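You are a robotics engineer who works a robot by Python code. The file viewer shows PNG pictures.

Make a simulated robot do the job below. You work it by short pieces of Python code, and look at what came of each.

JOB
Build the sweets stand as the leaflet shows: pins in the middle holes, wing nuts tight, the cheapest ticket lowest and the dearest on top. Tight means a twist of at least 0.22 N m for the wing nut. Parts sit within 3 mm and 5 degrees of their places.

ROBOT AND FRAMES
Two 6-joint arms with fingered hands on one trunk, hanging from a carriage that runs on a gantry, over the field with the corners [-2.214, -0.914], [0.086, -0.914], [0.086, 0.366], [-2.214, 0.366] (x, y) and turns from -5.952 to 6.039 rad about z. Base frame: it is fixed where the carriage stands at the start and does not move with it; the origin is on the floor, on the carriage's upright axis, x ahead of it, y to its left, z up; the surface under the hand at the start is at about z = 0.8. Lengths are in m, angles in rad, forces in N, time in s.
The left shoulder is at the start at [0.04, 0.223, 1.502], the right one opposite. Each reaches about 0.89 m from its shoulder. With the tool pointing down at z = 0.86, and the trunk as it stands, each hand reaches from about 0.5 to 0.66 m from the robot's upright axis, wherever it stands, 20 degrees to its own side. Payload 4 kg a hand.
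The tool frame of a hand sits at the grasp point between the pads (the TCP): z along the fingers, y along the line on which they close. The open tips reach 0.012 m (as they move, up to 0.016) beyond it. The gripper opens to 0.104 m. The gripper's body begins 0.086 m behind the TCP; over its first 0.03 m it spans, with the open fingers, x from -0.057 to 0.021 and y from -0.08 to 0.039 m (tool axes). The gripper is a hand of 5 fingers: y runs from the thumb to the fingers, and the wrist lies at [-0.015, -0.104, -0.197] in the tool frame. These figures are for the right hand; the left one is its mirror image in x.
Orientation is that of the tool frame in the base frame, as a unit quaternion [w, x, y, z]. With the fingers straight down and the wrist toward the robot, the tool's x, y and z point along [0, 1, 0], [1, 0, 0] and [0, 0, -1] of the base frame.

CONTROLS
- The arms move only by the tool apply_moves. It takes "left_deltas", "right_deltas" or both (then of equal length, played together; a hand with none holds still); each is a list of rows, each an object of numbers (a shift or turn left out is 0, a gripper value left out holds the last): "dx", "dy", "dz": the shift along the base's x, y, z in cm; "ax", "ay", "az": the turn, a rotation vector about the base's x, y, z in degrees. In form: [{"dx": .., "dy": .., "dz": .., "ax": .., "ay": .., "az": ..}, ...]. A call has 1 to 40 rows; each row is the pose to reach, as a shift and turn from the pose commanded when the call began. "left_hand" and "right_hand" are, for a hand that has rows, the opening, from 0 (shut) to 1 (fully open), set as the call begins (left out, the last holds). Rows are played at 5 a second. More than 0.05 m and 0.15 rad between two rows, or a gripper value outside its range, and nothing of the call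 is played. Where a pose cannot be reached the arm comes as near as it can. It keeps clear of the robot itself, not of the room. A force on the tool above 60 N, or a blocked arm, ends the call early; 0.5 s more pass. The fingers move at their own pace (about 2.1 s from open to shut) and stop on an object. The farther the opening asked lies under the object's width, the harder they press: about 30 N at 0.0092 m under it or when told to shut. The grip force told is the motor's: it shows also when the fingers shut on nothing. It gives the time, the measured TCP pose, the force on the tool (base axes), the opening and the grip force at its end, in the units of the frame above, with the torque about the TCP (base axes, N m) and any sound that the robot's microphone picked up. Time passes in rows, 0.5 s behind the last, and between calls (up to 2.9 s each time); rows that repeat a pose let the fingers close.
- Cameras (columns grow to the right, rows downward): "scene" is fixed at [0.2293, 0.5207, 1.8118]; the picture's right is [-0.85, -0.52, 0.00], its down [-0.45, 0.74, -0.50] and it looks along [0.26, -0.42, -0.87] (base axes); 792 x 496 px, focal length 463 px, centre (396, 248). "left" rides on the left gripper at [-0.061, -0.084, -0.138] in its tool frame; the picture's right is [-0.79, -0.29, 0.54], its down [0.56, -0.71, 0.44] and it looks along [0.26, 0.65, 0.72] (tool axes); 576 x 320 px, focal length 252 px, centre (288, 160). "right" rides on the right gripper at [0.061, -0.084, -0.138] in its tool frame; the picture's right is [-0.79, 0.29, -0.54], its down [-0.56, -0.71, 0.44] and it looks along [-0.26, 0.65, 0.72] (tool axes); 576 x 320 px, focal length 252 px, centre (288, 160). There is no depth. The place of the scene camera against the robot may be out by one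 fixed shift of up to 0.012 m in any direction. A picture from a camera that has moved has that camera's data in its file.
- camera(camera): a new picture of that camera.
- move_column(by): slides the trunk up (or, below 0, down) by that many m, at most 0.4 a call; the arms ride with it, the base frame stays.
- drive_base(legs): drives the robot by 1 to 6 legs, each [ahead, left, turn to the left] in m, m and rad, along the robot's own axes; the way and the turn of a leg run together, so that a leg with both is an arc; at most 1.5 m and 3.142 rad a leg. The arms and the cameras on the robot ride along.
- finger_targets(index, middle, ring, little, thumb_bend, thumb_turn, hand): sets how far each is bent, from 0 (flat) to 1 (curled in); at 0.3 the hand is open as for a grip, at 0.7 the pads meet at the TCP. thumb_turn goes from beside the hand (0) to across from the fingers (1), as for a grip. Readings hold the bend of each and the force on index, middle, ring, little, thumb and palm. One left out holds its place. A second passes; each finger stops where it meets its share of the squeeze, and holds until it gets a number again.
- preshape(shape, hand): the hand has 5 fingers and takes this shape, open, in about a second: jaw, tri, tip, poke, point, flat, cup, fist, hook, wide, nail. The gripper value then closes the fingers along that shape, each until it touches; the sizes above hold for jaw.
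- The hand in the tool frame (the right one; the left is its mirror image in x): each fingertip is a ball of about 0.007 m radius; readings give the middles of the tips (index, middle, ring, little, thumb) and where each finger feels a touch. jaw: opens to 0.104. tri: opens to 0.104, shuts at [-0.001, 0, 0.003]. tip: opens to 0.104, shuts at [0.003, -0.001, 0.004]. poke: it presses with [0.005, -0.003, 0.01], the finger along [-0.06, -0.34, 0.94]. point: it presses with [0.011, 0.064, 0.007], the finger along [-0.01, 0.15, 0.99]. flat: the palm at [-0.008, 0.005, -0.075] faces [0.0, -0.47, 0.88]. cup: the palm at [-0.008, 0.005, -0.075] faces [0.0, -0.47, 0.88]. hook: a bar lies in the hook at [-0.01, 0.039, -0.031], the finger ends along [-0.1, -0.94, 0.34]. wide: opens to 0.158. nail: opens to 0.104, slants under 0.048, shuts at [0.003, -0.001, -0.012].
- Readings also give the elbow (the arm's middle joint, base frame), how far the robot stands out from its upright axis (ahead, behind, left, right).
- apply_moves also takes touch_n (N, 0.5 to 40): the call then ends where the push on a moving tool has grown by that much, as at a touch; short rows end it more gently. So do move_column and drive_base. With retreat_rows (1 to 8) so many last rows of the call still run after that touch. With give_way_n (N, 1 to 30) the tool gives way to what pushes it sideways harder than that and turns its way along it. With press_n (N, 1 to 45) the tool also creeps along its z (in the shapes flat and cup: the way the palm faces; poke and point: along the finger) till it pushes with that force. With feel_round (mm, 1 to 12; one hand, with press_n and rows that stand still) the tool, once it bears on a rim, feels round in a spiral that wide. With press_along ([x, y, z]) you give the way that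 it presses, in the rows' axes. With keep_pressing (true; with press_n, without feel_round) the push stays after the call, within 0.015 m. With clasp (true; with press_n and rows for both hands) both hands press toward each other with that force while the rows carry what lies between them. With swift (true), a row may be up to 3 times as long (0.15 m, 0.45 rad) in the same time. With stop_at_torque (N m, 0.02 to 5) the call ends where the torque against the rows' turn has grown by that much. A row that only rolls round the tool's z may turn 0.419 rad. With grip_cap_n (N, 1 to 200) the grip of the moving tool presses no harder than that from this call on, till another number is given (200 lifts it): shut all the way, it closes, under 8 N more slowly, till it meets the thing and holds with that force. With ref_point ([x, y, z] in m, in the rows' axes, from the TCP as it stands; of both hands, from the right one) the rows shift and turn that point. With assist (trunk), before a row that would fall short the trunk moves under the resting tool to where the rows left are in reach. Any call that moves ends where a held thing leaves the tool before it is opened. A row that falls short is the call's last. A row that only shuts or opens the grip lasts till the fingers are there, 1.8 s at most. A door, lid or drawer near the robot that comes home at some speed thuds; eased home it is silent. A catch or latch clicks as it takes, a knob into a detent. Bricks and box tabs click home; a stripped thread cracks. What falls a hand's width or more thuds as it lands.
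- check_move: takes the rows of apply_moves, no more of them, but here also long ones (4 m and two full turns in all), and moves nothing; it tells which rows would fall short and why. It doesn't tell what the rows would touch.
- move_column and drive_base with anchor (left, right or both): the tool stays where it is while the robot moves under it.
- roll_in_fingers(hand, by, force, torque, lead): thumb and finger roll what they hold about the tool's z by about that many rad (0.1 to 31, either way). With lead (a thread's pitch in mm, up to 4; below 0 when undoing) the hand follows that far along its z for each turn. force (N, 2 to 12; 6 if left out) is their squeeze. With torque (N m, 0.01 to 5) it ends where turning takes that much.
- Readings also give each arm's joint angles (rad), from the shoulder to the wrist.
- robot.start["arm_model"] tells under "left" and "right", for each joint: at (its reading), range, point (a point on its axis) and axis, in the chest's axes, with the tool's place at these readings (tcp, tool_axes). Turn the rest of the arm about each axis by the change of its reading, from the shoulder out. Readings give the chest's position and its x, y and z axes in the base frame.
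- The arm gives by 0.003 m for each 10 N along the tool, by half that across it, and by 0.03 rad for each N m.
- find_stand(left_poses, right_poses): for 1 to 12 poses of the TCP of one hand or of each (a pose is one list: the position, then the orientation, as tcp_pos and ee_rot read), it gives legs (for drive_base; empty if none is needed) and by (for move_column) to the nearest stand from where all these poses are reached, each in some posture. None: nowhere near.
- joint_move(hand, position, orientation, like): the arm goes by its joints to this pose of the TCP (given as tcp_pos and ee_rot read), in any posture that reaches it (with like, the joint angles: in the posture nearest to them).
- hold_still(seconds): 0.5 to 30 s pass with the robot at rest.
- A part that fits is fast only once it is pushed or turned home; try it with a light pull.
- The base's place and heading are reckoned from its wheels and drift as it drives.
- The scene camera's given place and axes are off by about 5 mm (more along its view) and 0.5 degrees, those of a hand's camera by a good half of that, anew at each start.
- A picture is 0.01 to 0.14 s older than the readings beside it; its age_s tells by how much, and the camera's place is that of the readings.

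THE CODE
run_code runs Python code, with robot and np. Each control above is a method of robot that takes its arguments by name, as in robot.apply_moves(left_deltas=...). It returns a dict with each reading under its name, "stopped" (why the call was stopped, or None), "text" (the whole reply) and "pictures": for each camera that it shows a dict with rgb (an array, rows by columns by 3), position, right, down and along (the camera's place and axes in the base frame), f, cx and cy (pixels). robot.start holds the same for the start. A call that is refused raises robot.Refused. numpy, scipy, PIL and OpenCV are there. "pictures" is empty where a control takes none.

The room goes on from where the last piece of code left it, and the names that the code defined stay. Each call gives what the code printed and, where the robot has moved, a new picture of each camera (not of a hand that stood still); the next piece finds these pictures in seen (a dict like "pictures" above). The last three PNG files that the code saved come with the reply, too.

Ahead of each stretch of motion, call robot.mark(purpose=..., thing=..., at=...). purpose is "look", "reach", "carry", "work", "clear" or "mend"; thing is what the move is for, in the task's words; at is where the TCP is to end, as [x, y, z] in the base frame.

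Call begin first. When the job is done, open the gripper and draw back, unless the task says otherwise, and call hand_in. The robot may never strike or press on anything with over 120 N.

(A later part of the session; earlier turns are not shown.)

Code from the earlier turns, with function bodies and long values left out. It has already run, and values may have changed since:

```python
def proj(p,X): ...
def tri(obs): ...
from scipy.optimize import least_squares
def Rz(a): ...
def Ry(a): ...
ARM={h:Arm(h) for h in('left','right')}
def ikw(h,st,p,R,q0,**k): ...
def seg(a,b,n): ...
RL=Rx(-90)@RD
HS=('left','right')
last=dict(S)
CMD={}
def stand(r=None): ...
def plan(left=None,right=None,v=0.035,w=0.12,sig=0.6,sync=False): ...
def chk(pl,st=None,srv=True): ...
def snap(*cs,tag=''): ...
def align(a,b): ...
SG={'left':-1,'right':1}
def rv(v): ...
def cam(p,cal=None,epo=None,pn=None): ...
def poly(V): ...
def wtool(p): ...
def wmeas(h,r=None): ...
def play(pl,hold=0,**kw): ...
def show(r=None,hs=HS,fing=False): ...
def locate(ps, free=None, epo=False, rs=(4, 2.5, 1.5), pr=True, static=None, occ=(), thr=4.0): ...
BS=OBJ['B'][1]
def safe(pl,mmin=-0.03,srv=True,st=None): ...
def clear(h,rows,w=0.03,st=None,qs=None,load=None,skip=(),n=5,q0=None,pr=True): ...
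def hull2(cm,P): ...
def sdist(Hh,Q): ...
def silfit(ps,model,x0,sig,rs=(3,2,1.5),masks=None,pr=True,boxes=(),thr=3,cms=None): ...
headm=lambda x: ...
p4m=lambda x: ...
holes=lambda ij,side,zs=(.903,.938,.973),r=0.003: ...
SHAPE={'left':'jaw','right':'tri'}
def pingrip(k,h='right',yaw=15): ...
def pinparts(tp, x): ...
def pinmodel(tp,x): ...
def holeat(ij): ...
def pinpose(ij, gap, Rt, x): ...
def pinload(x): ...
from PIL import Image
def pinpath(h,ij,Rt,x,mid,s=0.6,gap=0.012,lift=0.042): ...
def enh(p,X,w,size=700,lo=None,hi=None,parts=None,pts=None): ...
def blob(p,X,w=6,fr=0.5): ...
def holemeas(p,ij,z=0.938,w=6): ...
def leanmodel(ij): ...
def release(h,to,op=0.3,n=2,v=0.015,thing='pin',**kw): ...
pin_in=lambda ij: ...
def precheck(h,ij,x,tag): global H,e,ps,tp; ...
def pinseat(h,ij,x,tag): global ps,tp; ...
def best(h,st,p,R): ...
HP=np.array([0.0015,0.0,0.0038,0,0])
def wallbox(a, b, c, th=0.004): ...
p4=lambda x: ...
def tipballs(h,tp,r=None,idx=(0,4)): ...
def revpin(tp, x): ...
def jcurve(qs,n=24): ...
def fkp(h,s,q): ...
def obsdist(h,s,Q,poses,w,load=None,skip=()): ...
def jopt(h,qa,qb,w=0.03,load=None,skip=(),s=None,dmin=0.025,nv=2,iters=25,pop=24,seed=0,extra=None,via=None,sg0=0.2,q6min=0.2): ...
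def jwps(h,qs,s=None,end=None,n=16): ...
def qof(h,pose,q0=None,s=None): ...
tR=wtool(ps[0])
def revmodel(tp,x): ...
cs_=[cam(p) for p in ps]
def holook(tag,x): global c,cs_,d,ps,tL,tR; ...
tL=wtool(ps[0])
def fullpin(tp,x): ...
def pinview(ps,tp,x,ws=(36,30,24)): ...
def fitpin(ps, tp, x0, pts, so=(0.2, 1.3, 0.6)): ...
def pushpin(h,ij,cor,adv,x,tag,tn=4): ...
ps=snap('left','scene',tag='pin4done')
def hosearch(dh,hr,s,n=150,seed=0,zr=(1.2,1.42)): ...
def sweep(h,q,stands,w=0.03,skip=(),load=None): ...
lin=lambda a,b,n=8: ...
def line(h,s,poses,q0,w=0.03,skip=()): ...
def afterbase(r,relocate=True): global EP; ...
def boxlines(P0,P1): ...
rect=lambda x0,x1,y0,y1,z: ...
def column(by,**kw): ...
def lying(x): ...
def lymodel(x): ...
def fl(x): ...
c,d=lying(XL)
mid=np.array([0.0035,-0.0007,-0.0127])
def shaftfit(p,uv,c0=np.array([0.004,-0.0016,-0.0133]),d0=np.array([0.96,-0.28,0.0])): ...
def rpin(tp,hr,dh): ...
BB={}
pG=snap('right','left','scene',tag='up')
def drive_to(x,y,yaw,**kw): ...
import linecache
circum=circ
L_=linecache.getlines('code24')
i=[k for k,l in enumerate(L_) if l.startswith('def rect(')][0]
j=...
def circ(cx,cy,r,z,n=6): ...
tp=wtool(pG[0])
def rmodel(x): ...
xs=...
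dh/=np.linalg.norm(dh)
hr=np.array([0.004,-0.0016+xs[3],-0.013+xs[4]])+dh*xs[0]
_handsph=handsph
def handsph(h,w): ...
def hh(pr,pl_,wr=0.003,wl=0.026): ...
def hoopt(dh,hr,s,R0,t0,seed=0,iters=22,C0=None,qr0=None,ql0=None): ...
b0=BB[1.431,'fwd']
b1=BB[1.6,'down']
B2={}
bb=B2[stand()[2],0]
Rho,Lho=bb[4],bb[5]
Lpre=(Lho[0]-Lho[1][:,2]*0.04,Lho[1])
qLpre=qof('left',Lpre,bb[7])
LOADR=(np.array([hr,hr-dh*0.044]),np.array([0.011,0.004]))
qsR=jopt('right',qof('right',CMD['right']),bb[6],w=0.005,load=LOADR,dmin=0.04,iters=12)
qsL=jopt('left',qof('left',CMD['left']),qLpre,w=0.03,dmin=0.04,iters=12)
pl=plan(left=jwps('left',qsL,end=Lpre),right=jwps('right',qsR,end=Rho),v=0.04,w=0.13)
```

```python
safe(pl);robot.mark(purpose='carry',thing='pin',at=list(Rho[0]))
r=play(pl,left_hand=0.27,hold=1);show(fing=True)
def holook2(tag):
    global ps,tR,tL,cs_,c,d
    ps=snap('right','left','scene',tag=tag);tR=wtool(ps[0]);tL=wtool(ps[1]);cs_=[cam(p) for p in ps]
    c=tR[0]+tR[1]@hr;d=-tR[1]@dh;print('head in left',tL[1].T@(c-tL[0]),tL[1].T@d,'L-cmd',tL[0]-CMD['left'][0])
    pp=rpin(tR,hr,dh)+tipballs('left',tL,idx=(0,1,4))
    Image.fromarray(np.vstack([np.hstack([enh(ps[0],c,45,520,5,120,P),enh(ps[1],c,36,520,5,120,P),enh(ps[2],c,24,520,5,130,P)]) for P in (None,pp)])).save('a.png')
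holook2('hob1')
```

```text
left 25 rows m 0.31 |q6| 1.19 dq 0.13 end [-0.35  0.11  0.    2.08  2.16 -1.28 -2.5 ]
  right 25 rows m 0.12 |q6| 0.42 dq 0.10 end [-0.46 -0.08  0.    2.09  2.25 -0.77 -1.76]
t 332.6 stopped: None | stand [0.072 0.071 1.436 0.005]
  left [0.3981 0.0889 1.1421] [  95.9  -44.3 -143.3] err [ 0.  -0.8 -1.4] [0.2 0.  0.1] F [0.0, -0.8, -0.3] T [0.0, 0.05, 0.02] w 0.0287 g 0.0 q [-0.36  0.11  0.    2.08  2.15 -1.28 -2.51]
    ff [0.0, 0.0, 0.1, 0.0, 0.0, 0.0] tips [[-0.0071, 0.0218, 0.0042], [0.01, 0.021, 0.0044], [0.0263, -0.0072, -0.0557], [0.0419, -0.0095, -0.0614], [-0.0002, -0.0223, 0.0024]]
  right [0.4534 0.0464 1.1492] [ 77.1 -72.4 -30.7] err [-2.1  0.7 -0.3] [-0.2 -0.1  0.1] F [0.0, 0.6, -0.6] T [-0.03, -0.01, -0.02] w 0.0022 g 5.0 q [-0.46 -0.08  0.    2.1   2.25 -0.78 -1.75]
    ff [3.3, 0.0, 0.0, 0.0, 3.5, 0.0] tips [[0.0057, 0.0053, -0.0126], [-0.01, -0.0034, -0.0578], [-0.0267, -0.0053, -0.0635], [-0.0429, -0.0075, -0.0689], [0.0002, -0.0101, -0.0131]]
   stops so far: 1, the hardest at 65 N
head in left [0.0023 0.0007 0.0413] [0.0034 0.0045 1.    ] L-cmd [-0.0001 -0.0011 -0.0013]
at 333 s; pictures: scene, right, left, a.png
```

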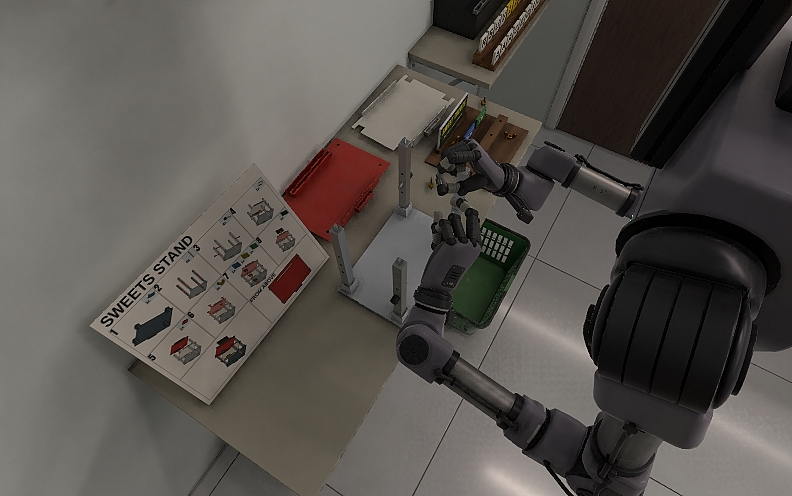

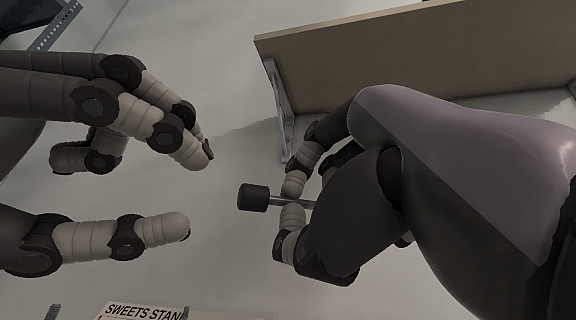

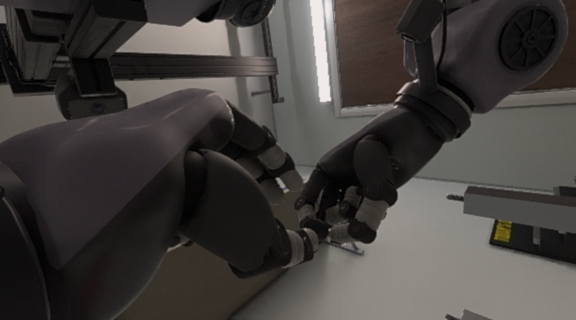

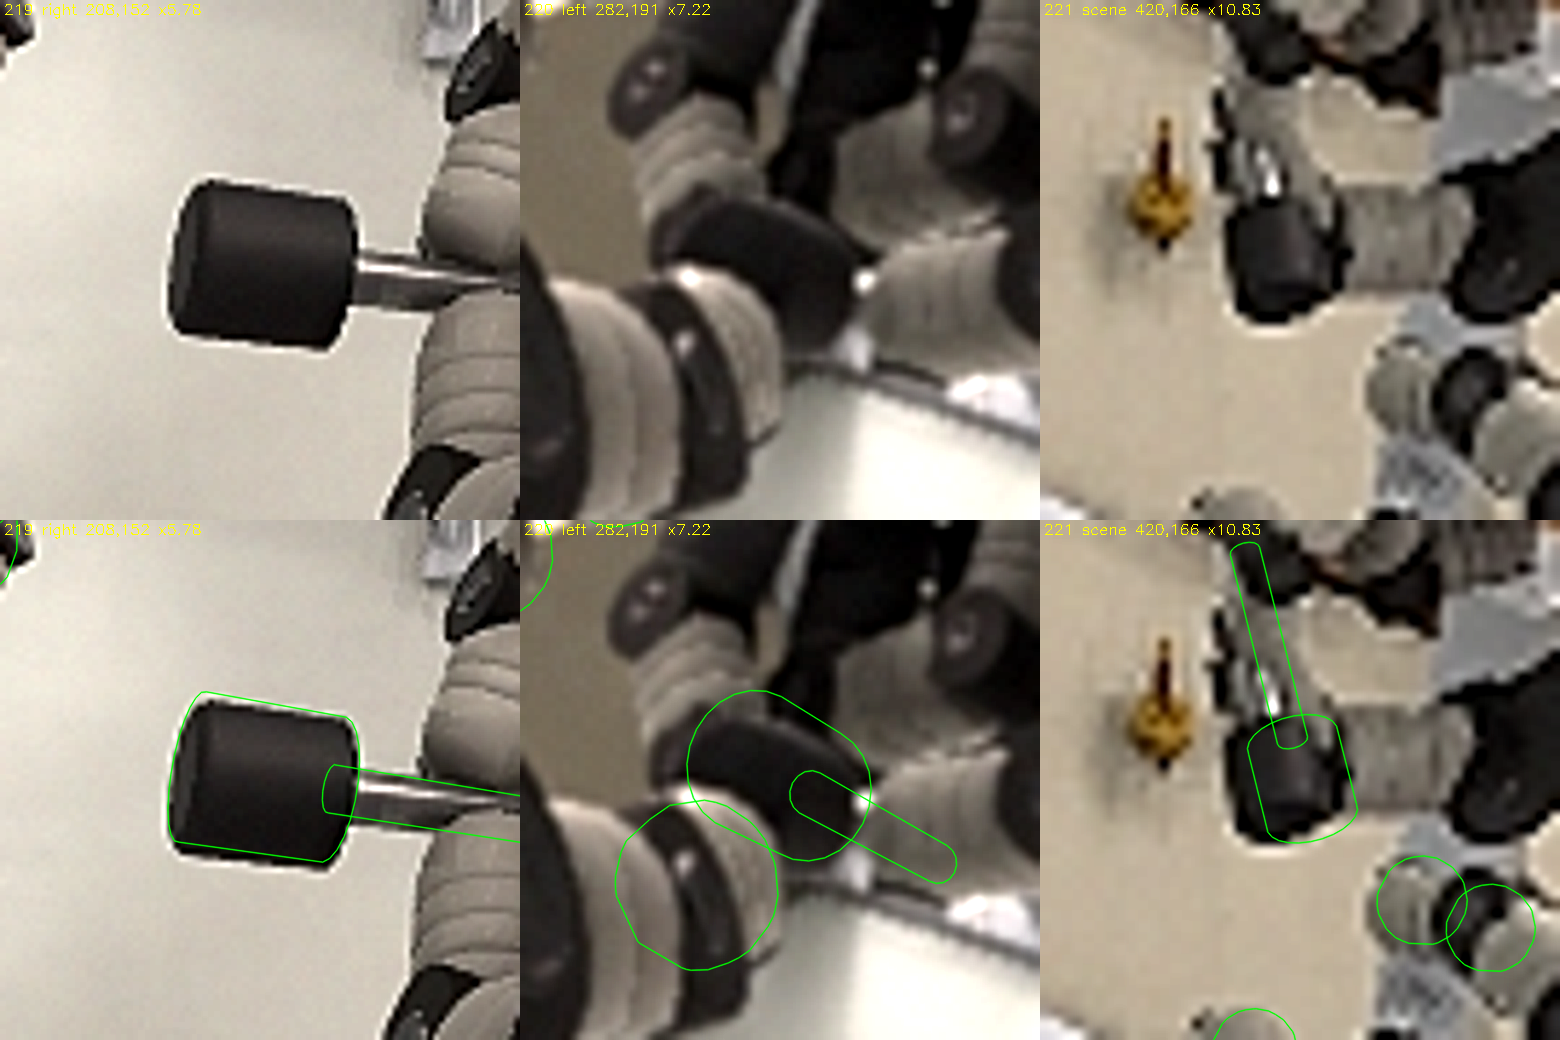

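```python
obs=[(cs_[0],*(proj(cs_[0],c)+[0,1.3])),(cs_[1],*(proj(cs_[1],c)+[-2.5,1.8])),(cs_[2],*(proj(cs_[2],c)+[-1.3,0.2]))]
Xh,res=tri(obs);print(Xh-c,res);hr=tR[1].T@(Xh-tR[0]);dh=hr-np.array([0.004,-0.002,-0.013]);dh/=np.linalg.norm(dh);print(hr,dh)
dl=-tR[1]@dh;Rl=align(Lho[1][:,2],dl)@Lho[1]
off=tL[0]-CMD['left'][0]
tgt=(Xh-Rl@np.array([0.0017,0.0,0.0045])-0.5*off,Rl);print(hh(CMD['right'],tgt),np.degrees(np.arccos(dl@Lho[1][:,2])))
pl=plan(left=[tgt],v=0.008,sig=0.6);safe(pl);clear('left',pl['left'],0.028)
robot.mark(purpose='reach',thing='pin',at=list(tgt[0]))
r=play(pl,hold=1);show(fing=True);holook2('hob2')
```

```text
[0.0016 0.0014 0.0006] [array([-1.13, -1.13]), array([1.04, 0.68]), array([ 0.12, -0.21])]
[ 0.0265 -0.01   -0.0085] [ 0.9261 -0.3277  0.1868]
0.014561798639681255 4.596220938990541
  left 8 rows m 0.21 |q6| 1.28 dq 0.03 end [-0.24  0.01  0.    2.03  2.03 -1.36 -2.37]
  clear left post-11-hand38 18mm@7; post-11-arm21 78mm@7; pinNL-hand40 92mm@7; post-1-1-hand0 114mm@7; post11-hand27 148mm@7
t 334.4 stopped: None | stand [0.072 0.071 1.436 0.005]
  left [0.4229 0.0647 1.1454] [  94.5  -44.3 -146.6] err [-0.9  1.5 -1.8] [-0.3 -0.1  0.1] F [0.5, 0.0, 0.0] T [0.02, -0.01, 0.02] w 0.0287 g 0.1 q [-0.26  0.    0.    2.03  2.03 -1.36 -2.39]
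    ff [0.0, 0.0, 0.1, 0.0, 0.0, 0.1] tips [[-0.0071, 0.0218, 0.0042], [0.01, 0.021, 0.0044], [0.0263, -0.0072, -0.0557], [0.0419, -0.0095, -0.0614], [-0.0002, -0.0223, 0.0024]]
  right [0.4534 0.0466 1.1492] [ 77.7 -71.9 -31.2] err [-2.   0.9 -0.3] [0.2 0.1 0.1] F [-0.5, 0.3, 0.2] T [0.02, -0.01, -0.04] w 0.0022 g 5.5 q [-0.47 -0.08  0.    2.1   2.25 -0.78 -1.75]
    ff [3.3, 0.1, 0.0, 0.0, 3.3, 0.0] tips [[0.0057, 0.0053, -0.0126], [-0.01, -0.0034, -0.0578], [-0.0267, -0.0053, -0.0635], [-0.0429, -0.0075, -0.0689], [0.0002, -0.0101, -0.0131]]
   stops so far: 1, the hardest at 65 N
head in left [0.0035 0.0002 0.0059] [-0.0119 -0.0088  0.9999] L-cmd [-0.0014  0.0006 -0.0019]
at 334 s; pictures: scene, left, a.png
```

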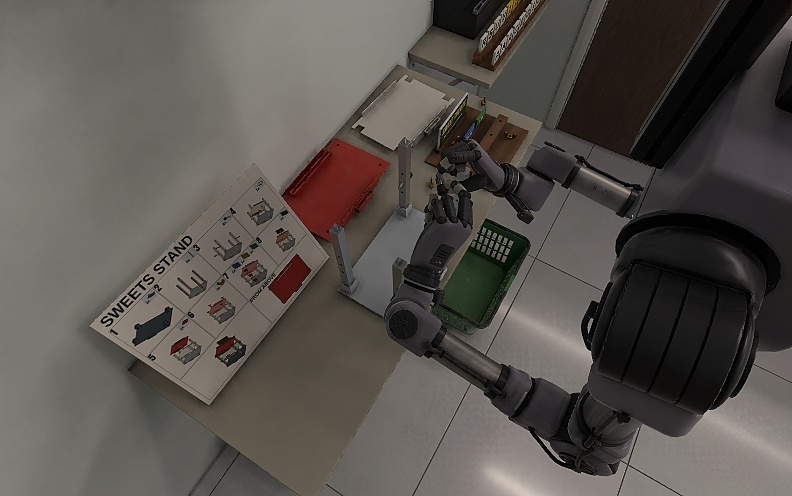

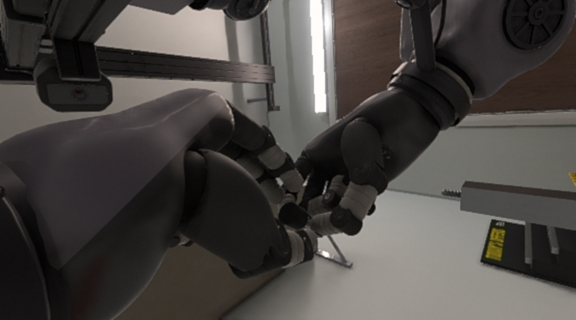

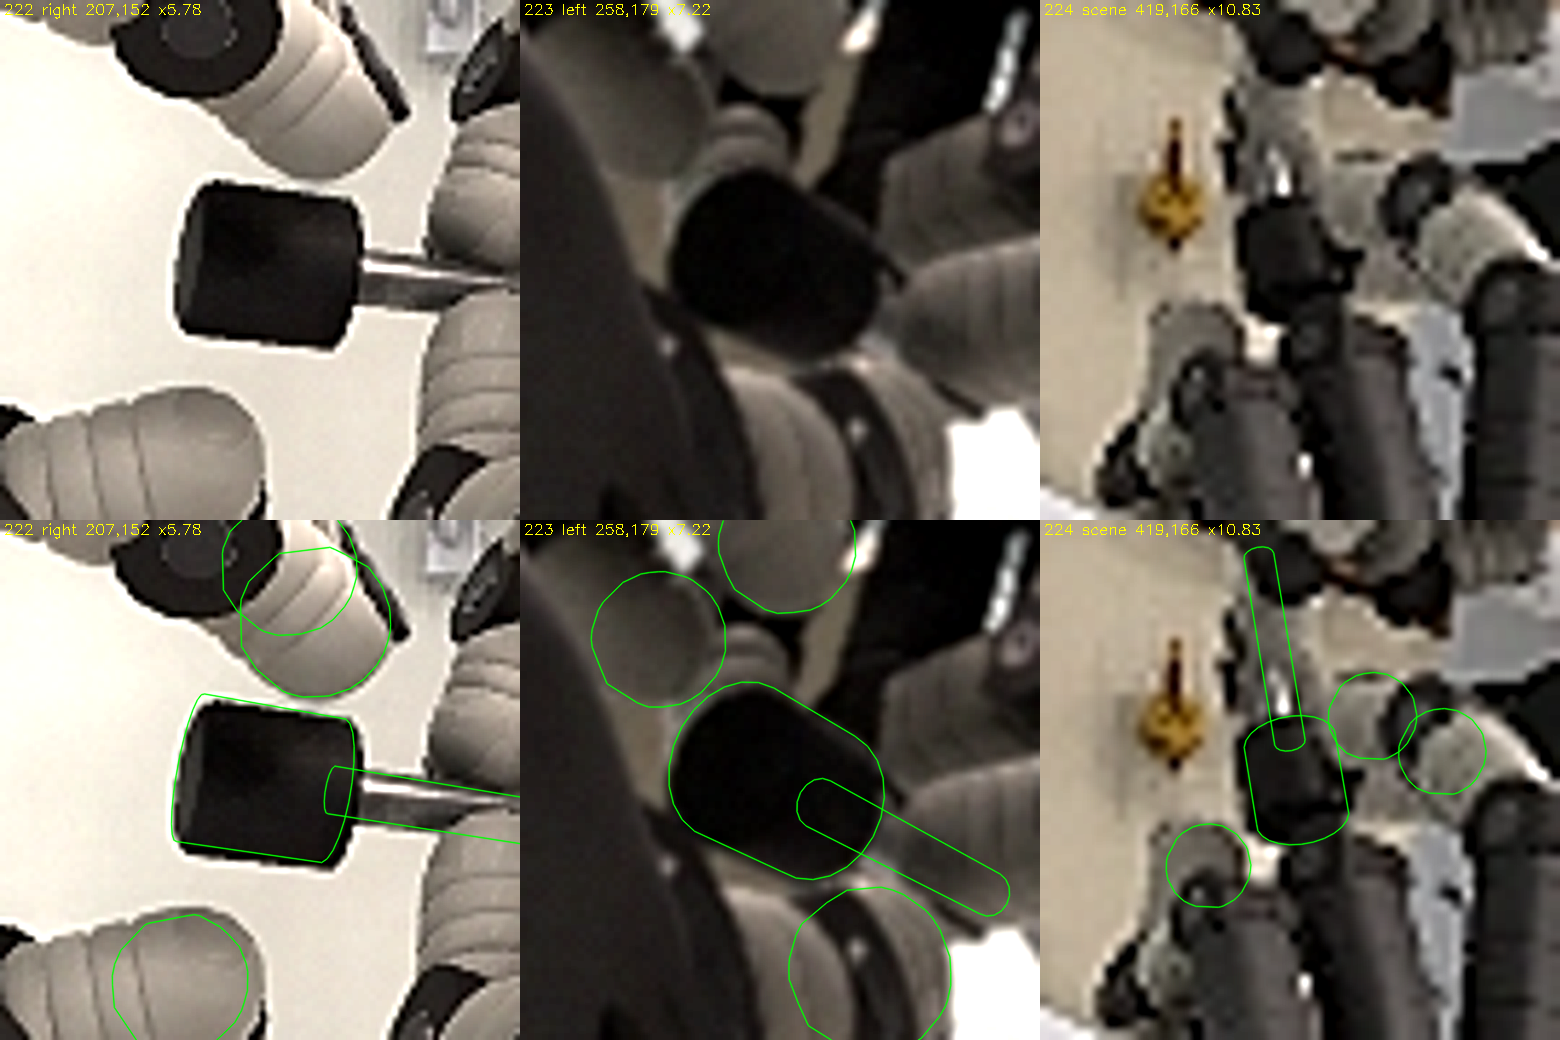

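```python
c0=CMD['left'];dd=c0[1]@np.array([0.0014,-0.0003,0.0018])
r=play({'left':[(c0[0]+dd*s,c0[1]) for s in (0.5,1,1,1,1,1,1)]},left_hand=0.0,grip_cap_n=8);show(fing=True)
print(circum(last['left_fingertips']),last.get('left_touch'))
holook2('hob3')
```

```text
t 336.3 stopped: None | stand [0.072 0.071 1.436 0.005]
  left [0.4256 0.0618 1.1468] [  94.4  -44.2 -146.5] err [-0.1 -0.7 -1.2] [-0.2 -0.1  0.2] F [0.0, -0.1, 0.3] T [0.01, 0.03, 0.0] w 0.009 g 5.6 q [-0.25 -0.    0.    2.03  2.03 -1.36 -2.38]
    ff [2.8, 3.1, 0.0, 0.1, 5.3, 0.0] tips [[-0.0059, 0.0094, 0.0043], [0.0095, 0.0108, 0.0045], [0.0258, -0.0074, -0.0612], [0.042, -0.0099, -0.0651], [-0.0003, -0.0131, 0.0024]]
  right [0.4534 0.0466 1.1493] [ 77.7 -71.9 -31.2] err [-2.   0.9 -0.2] [0.2 0.1 0.1] F [0.0, 0.1, 0.5] T [-0.02, 0.02, -0.01] w 0.0022 g 5.7 q [-0.47 -0.08  0.    2.1   2.25 -0.78 -1.75]
    ff [3.3, 0.0, 0.0, 0.0, 3.2, 0.1] tips [[0.0057, 0.0053, -0.0126], [-0.01, -0.0034, -0.0578], [-0.0267, -0.0053, -0.0635], [-0.0429, -0.0075, -0.0689], [0.0005, -0.0102, -0.0131]]
   stops so far: 1, the hardest at 65 N
(array([ 2.8, -0.4]), np.float64(13.1), array([ 131.,   59., -104.])) [[-0.0029, 0.0054, 0.0044], [0.007, 0.0071, 0.0037], None, None, [0.0011, -0.0072, 0.0032]]
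head in left [ 0.0019 -0.0005  0.0027] [-0.0124 -0.0082  0.9999] L-cmd [-0.001  -0.0009 -0.0009]
at 336 s; pictures: scene, left, a.png
```

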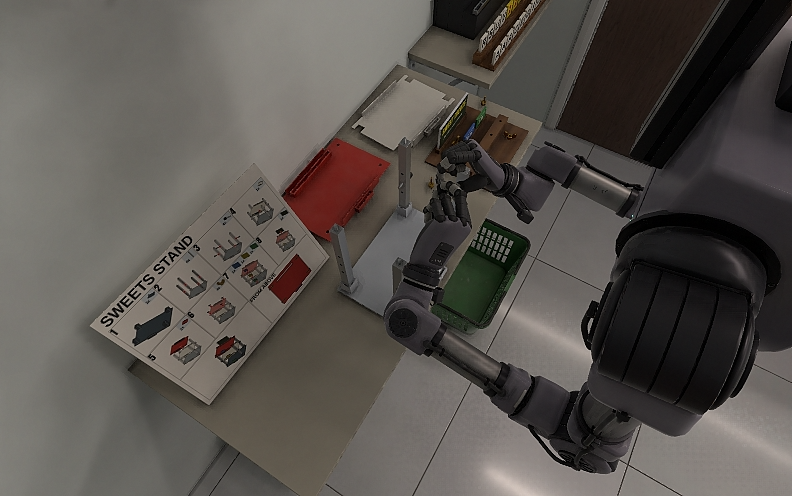

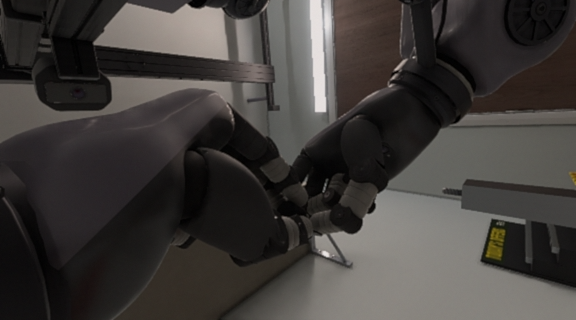

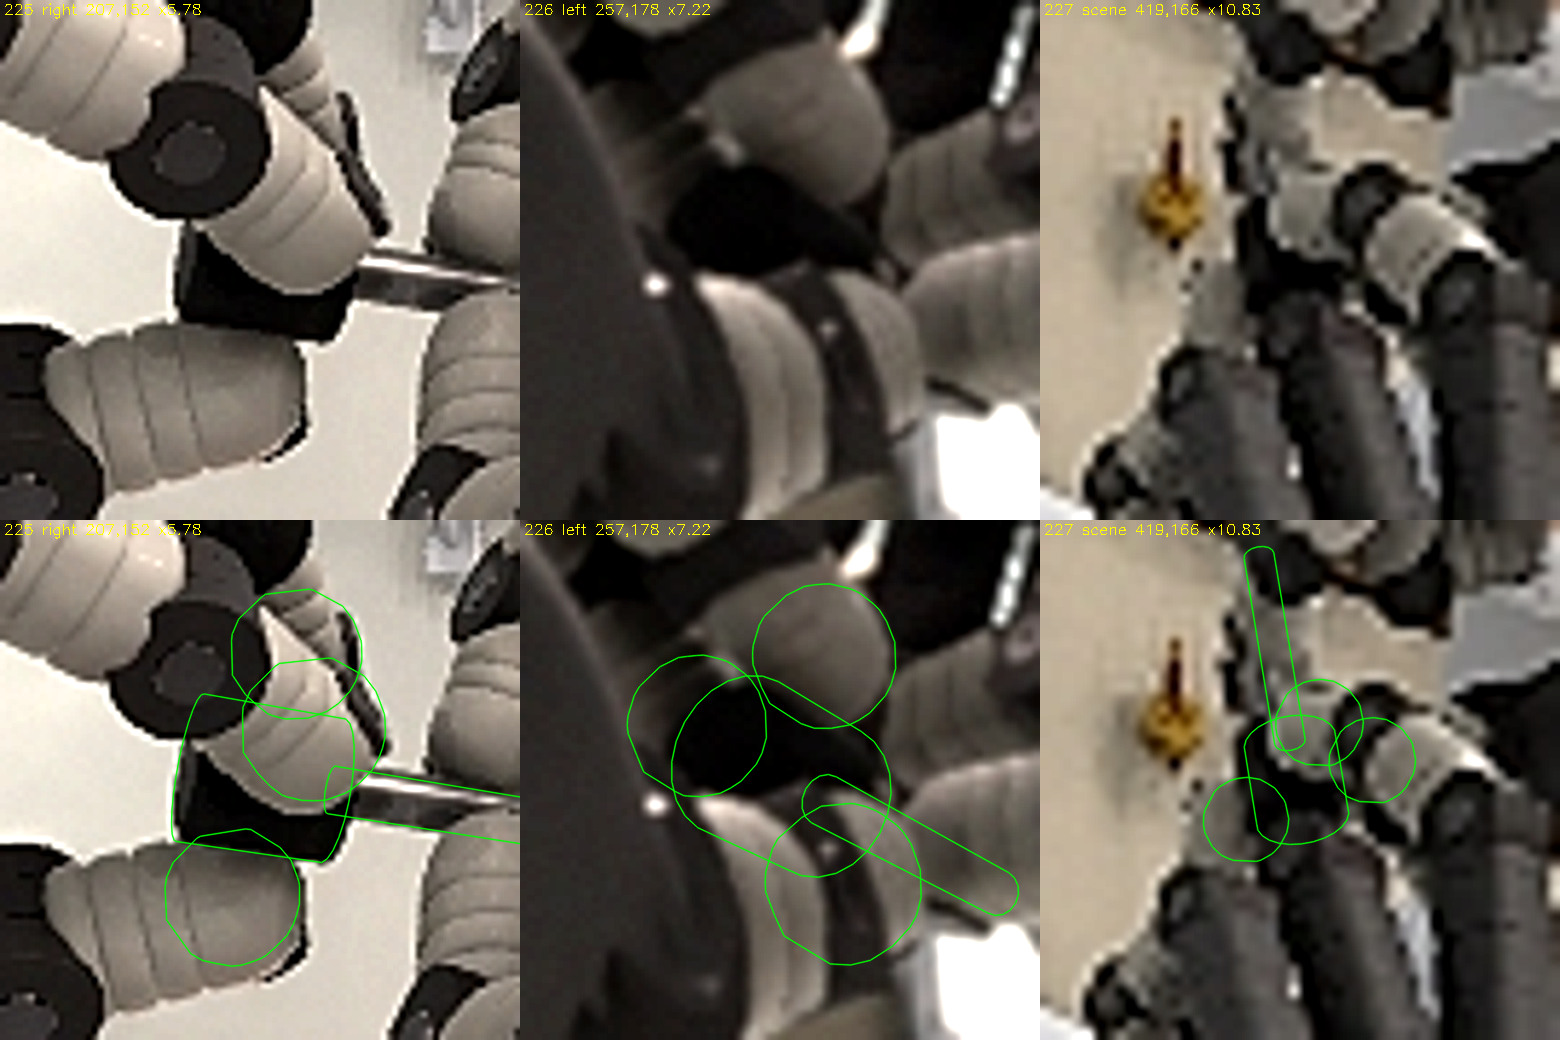

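```python
c0=CMD['right'];to=(c0[0]-c0[1][:,2]*0.035+[0,0,0.008],c0[1]);clear('right',seg(c0,to,4),0.026)
release('right',to,0.25,n=3);show(fing=True)
ps=snap('left','right','scene',tag='hob4');tL=wtool(ps[0])
HL=np.array([0.0022,-0.0005,0.003,0,0]);pinview(ps,tL,HL,ws=(36,45,24))
```

```text
clear right post-1-1-hand37 32mm@0; post-1-1-arm21 103mm@0; pinNR-hand39 127mm@0; post1-1-hand19 127mm@0; post-11-hand25 136mm@0
  right 8 rows m 0.12 |q6| 0.72 dq 0.07 end [-0.52  0.05  0.    2.16  2.41 -0.72 -1.83]
t 339.2 stopped: None | stand [0.072 0.071 1.436 0.005]
  left [0.4255 0.0619 1.1468] [  94.4  -44.2 -146.5] err [-0.2 -0.6 -1.2] [-0.2 -0.1  0.2] F [0.8, 0.1, -0.2] T [0.0, 0.02, -0.03] w 0.0089 g 5.7 q [-0.25  0.    0.    2.03  2.03 -1.36 -2.38]
    ff [2.8, 3.1, 0.0, 0.1, 5.3, 0.0] tips [[-0.0059, 0.0094, 0.0043], [0.0095, 0.0108, 0.0045], [0.0274, -0.0046, -0.0646], [0.043, -0.0073, -0.0708], [-0.0003, -0.0131, 0.0024]]
  right [0.4306 0.0212 1.159 ] [ 77.5 -72.  -31. ] err [-1.   0.9 -0.8] [0.1 0.1 0.2] F [-0.5, -0.3, -0.7] T [0.01, 0.01, 0.02] w 0.0259 g 0.1 q [-0.53  0.06  0.    2.16  2.42 -0.73 -1.83]
    ff [0.0, 0.1, 0.0, 0.0, 0.0, 0.0] tips [[0.0081, 0.0193, -0.012], [-0.0097, -0.0035, -0.0479], [-0.0261, -0.0067, -0.0549], [-0.0422, -0.0105, -0.0627], [0.0006, -0.021, -0.0125]]
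   stops so far: 1, the hardest at 65 N
at 339 s; pictures: scene, right, a.png
```

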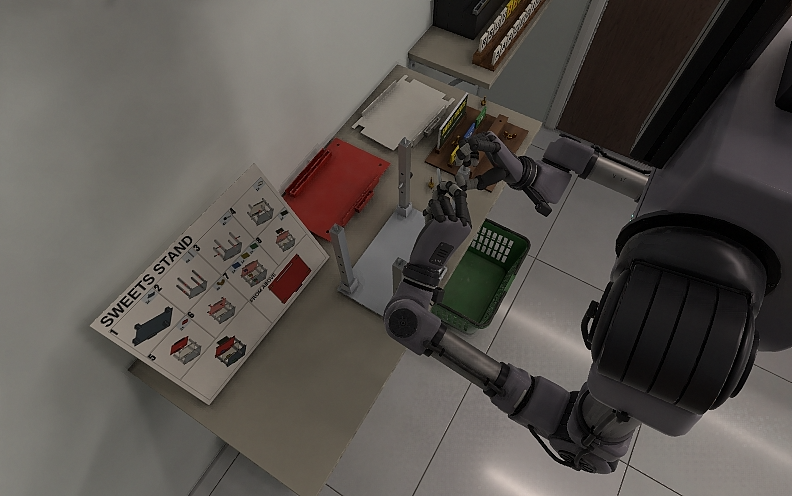

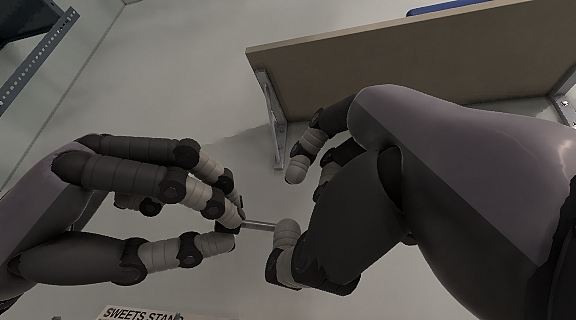

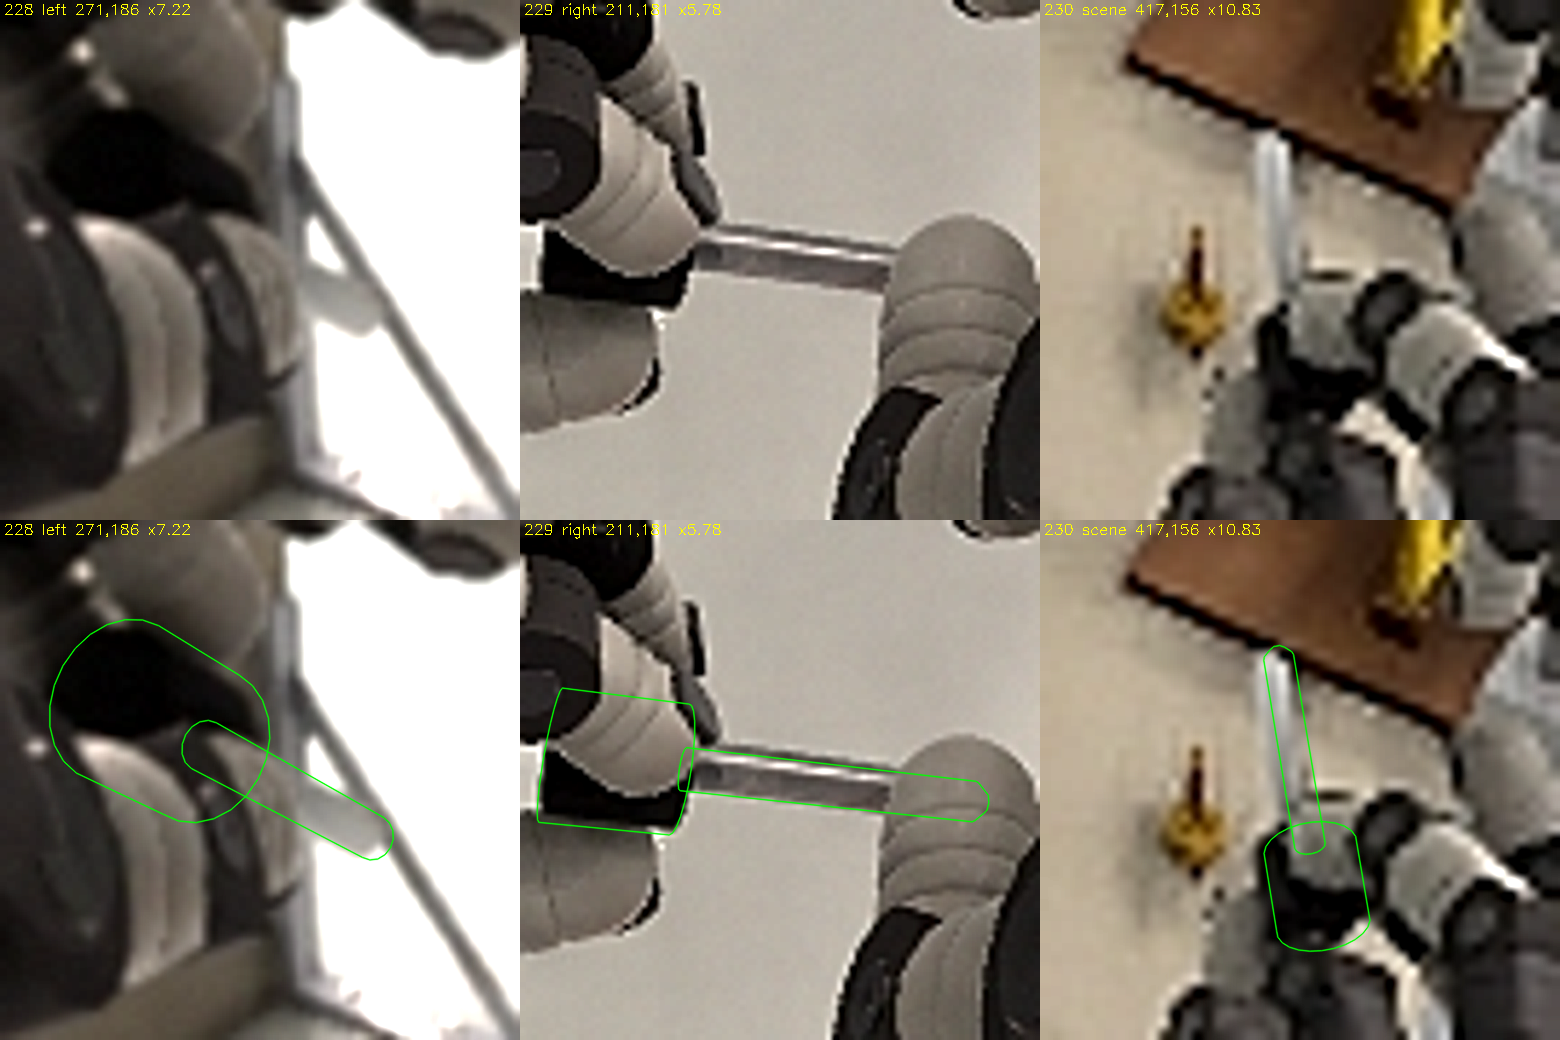

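```python
ij=(1,1);HL=np.array([0.0024,-0.0004,0.003,0,-0.5])
for t in (5,15,25):
    Rl=Rz(BS[2])@Ry(t)@RL;pre=pinpose(ij,0.012,Rl,HL);fin=pinpose(ij,-0.044,Rl,HL);qp=qof('left',pre,[0.2,0.4,0,1.1,2.0,-1.1,-0.1]);qf=qof('left',fin,qp)
    print(t,np.round(qp,2),np.round(qf,2),ARM['left'].margin(qp));clear('left',[pre,fin],0.03,qs=[qp,qf],skip=('post11',))
Rl=Rz(BS[2])@Ry(12)@RL;pre=pinpose(ij,0.012,Rl,HL);back=(pre[0]+[-0.004,0.014,0.004],pre[1]);qb=qof('left',back,[0.2,0.4,0,1.1,2.0,-1.1,-0.1])
c0=CMD['left'];out=(c0[0]-c0[1][:,2]*0.035+[0,0,0.012],c0[1]);qo=qof('left',out)
Rnow=CMD['right']
qsL=jopt('left',qo,qb,w=0.01,load=pinload(HL),dmin=0.03,iters=22,extra=lambda Q,ps_:20*sum(max(0.03-hh(Rnow,p_),0) for p_ in ps_[:8]))
pl=plan(left=[out]+jwps('left',qsL,end=back)+[(pre[0],pre[1],0.01)],v=0.035,w=0.12);chk(pl);clear('left',pl['left'],0.01,load=pinload(HL));print(np.round([r[0] for r in pl['left']],3)[::2]);print(np.round([hh(Rnow,b_) for b_ in pl['left']],3))
```

```text
5 [ 0.27  0.31  0.    0.92  1.99 -1.15 -0.3 ] [ 0.21  0.22  0.    1.05  1.89 -1.06 -0.24] 0.514529077100347
  clear left sock11-hand19 65mm@1; table-hand23 80mm@0; pinNL-hand27 84mm@1; leaflet-hand21 89mm@1; base-hand20 89mm@1
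15 [ 0.22  0.31  0.    1.07  1.84 -1.09 -0.01] [ 0.17  0.21  0.    1.18  1.72 -1.02  0.05] 0.5149534020177355
  clear left sock11-hand20 64mm@1; table-hand23 77mm@0; base-hand21 87mm@1; pinNL-hand27 87mm@1; post-11-hand26 91mm@1
25 [ 0.19  0.31  0.    1.16  1.68 -1.09  0.27] [ 0.16  0.2   0.    1.26  1.55 -1.03  0.33] 0.5101103662513645
  clear left sock11-hand20 63mm@1; table-hand23 75mm@0; base-hand21 84mm@1; pinNL-hand26 92mm@1; post-11-hand26 94mm@1
  jopt left cost 0.78 len 0.40 rot 2.66 slack 0.000 margin 0.34
left 28 rows; err 0.000 min margin 0.21 min|q6| 0.96 max dq 0.13 end [ 0.23  0.32  0.    1.03  1.89 -1.11 -0.09]
every row is in reach
left fingertips at the last pose, as now bent (base frame): [[0.587, 0.254, 0.943], [0.586, 0.254, 0.927], [0.567, 0.323, 0.914], [0.561, 0.329, 0.899], [0.565, 0.255, 0.942]]
  clear left post11-load2 12mm@27; post-11-hand28 17mm@0; post-11-load2 46mm@16; post11-hand0 51mm@27; table-hand23 78mm@27
[[0.425 0.064 1.148]
 [0.413 0.094 1.16 ]
 [0.433 0.124 1.173]
 [0.451 0.148 1.18 ]
 [0.462 0.167 1.179]
 [0.47  0.184 1.171]
 [0.477 0.201 1.157]
 [0.485 0.218 1.139]
 [0.496 0.236 1.116]
 [0.51  0.254 1.086]
 [0.529 0.272 1.046]
 [0.555 0.282 0.996]
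 [0.576 0.271 0.948]
 [0.581 0.259 0.94 ]]
[0.022 0.035 0.055 0.069 0.083 0.098 0.111 0.123 0.133 0.143 0.152 0.161 0.171 0.181 0.192 0.204 0.216 0.228 0.241 0.255 0.271 0.288 0.305 0.318 0.325 0.324
 0.323 0.322]
at 339 s; pictures: scene
```

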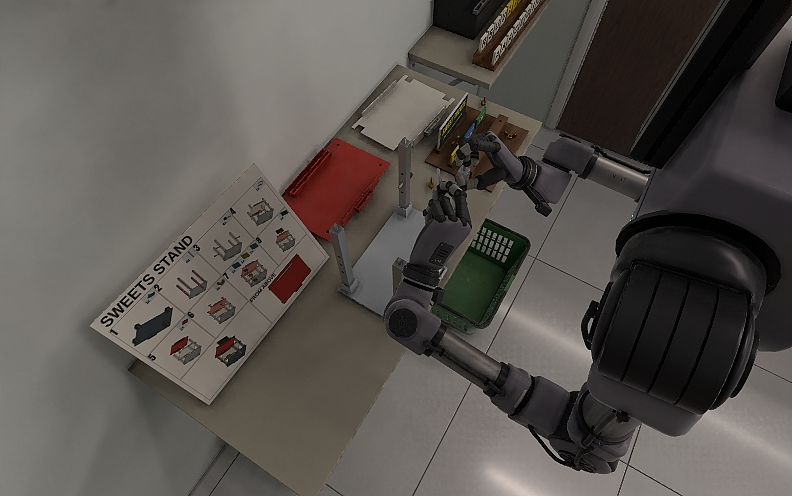

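```python
safe(pl);robot.mark(purpose='carry',thing='pin',at=list(pinpose(ij,-0.04,Rl,HL)[0]))
r=play(pl,grip_cap_n=8);show(hs=['left'],fing=True)
precheck('left',ij,HL,'pin2pre')
```

```text
left 28 rows m 0.21 |q6| 0.96 dq 0.13 end [ 0.23  0.32  0.    1.03  1.89 -1.11 -0.09]
t 345.1 stopped: None | stand [0.072 0.071 1.436 0.005]
  left [0.5817 0.2605 0.9399] [-89.3  12.2  -0.6] err [ 0.7  1.7 -0.4] [0.2 0.2 0.1] F [0.2, 0.8, 0.1] T [-0.01, -0.04, -0.02] w 0.0079 g 5.7 q [ 0.21  0.32  0.    1.06  1.88 -1.09 -0.08]
    ff [3.0, 3.6, 0.0, 0.0, 5.0, 0.1] tips [[-0.0061, 0.0082, 0.0049], [0.0097, 0.0111, 0.0029], [0.0268, -0.0042, -0.0654], [0.0435, -0.0074, -0.0703], [-0.0003, -0.0131, 0.0024]]
   stops so far: 1, the hardest at 65 N
epo [ 0.0027  0.0004 -0.0045] l/T:7(0.06) l/SH:16(0.22) l/TR:4(0.03) l/B:17(0.33) l/S11:54(0.13) l/S1-1:52(0.16)
tool-cmd [0.001  0.0014 0.0009]
hole 0.938 [ 0.  -0.   0.3] dia 6.2
gap 0.013470851636645053 lat [-0.001   0.     -0.0003] dir [-0.0135 -0.9999 -0.0041]
at 345 s; pictures: scene, left, a.png
```

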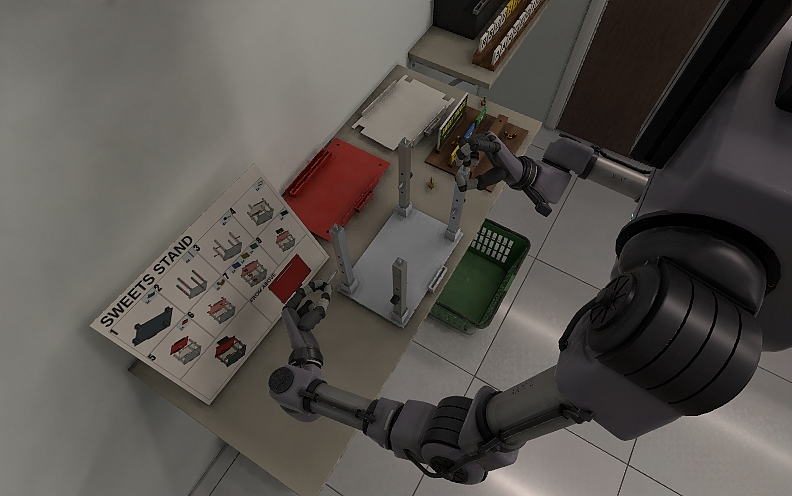

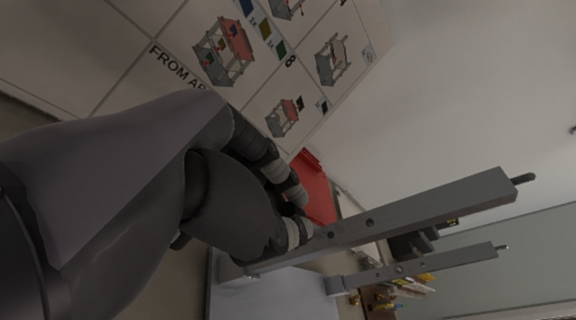

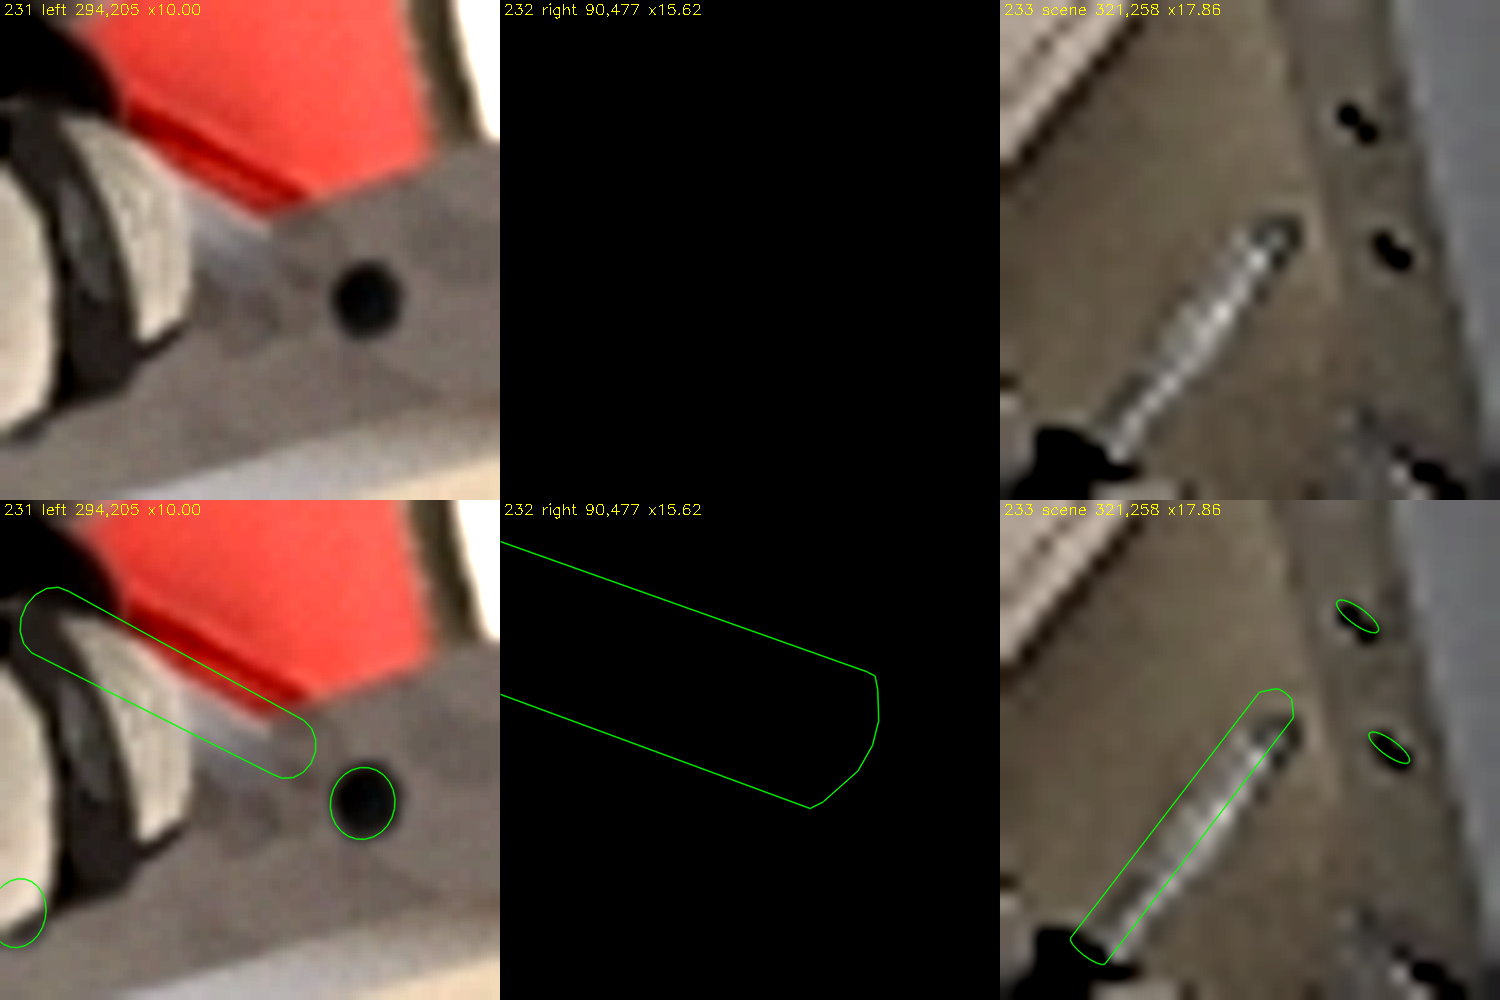

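```python
p2=snap('left');avg=dict(ps[0]);avg['rgb']=((ps[0]['rgb'].astype(float)+p2['rgb'])/2).astype(np.uint8)
def fitpin2(ps,tp,x0,pts,lns,so=(0.2,1.3,0.4),sg=np.array([.0005,.0005,.001,6,6])):
    cs_=[cam(p) for p in ps]
    def f(y):
        x=x0+y[:5]*sg;c,d=pinparts(tp,x);o=list(y)
        for j,s,u,v,e in pts:o+=list((proj(cs_[j],c+d*s)+y[5+2*j:7+2*j]*so[j]-[u,v])/e)
        for j,u,v,e in lns:
            a_,b_=proj(cs_[j],c),proj(cs_[j],c+d*0.04);n=np.array([-(b_-a_)[1],(b_-a_)[0]]);n/=np.linalg.norm(n);o.append(n@(np.array([u,v])-a_-y[5+2*j:7+2*j]*so[j])/e)
        return o
    s=least_squares(f,np.zeros(5+2*len(ps)));print(np.round(s.fun,1),'sd',np.sqrt(np.diag(np.linalg.inv(s.jac.T@s.jac)))[:5]*sg);return x0+s.x[:5]*sg
H2=fitpin2(ps,tp,HL,[(2,.0435,321+277/17.86,258+238/17.86,.35),(2,.0075,321+105/17.86,258+448/17.86,.6)],[(0,294+22,205+23.6,.3)]);print(H2)
X=holeat(ij)+[0,0.02,0];pp=fullpin(tp,H2)+holes(ij,1)
Image.fromarray(np.vstack([np.hstack([enh(avg,X,25,600,40,95,P),enh(ps[2],X+[0,0.01,0],18,600,20,160,P)]) for P in (None,pp)])).save('a.png')
```

```text
[-0.1 -0.2  0.1  0.   0.5  0.1 -0.1  0.   0.   0.6  0.4  0.2 -0.9 -1.2  1.  -0.2] sd [0.0005 0.0005 0.0008 2.2483 1.7503]
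[ 0.0024 -0.0005  0.0031  0.229   2.6609]
at 345 s; pictures: a.png
```

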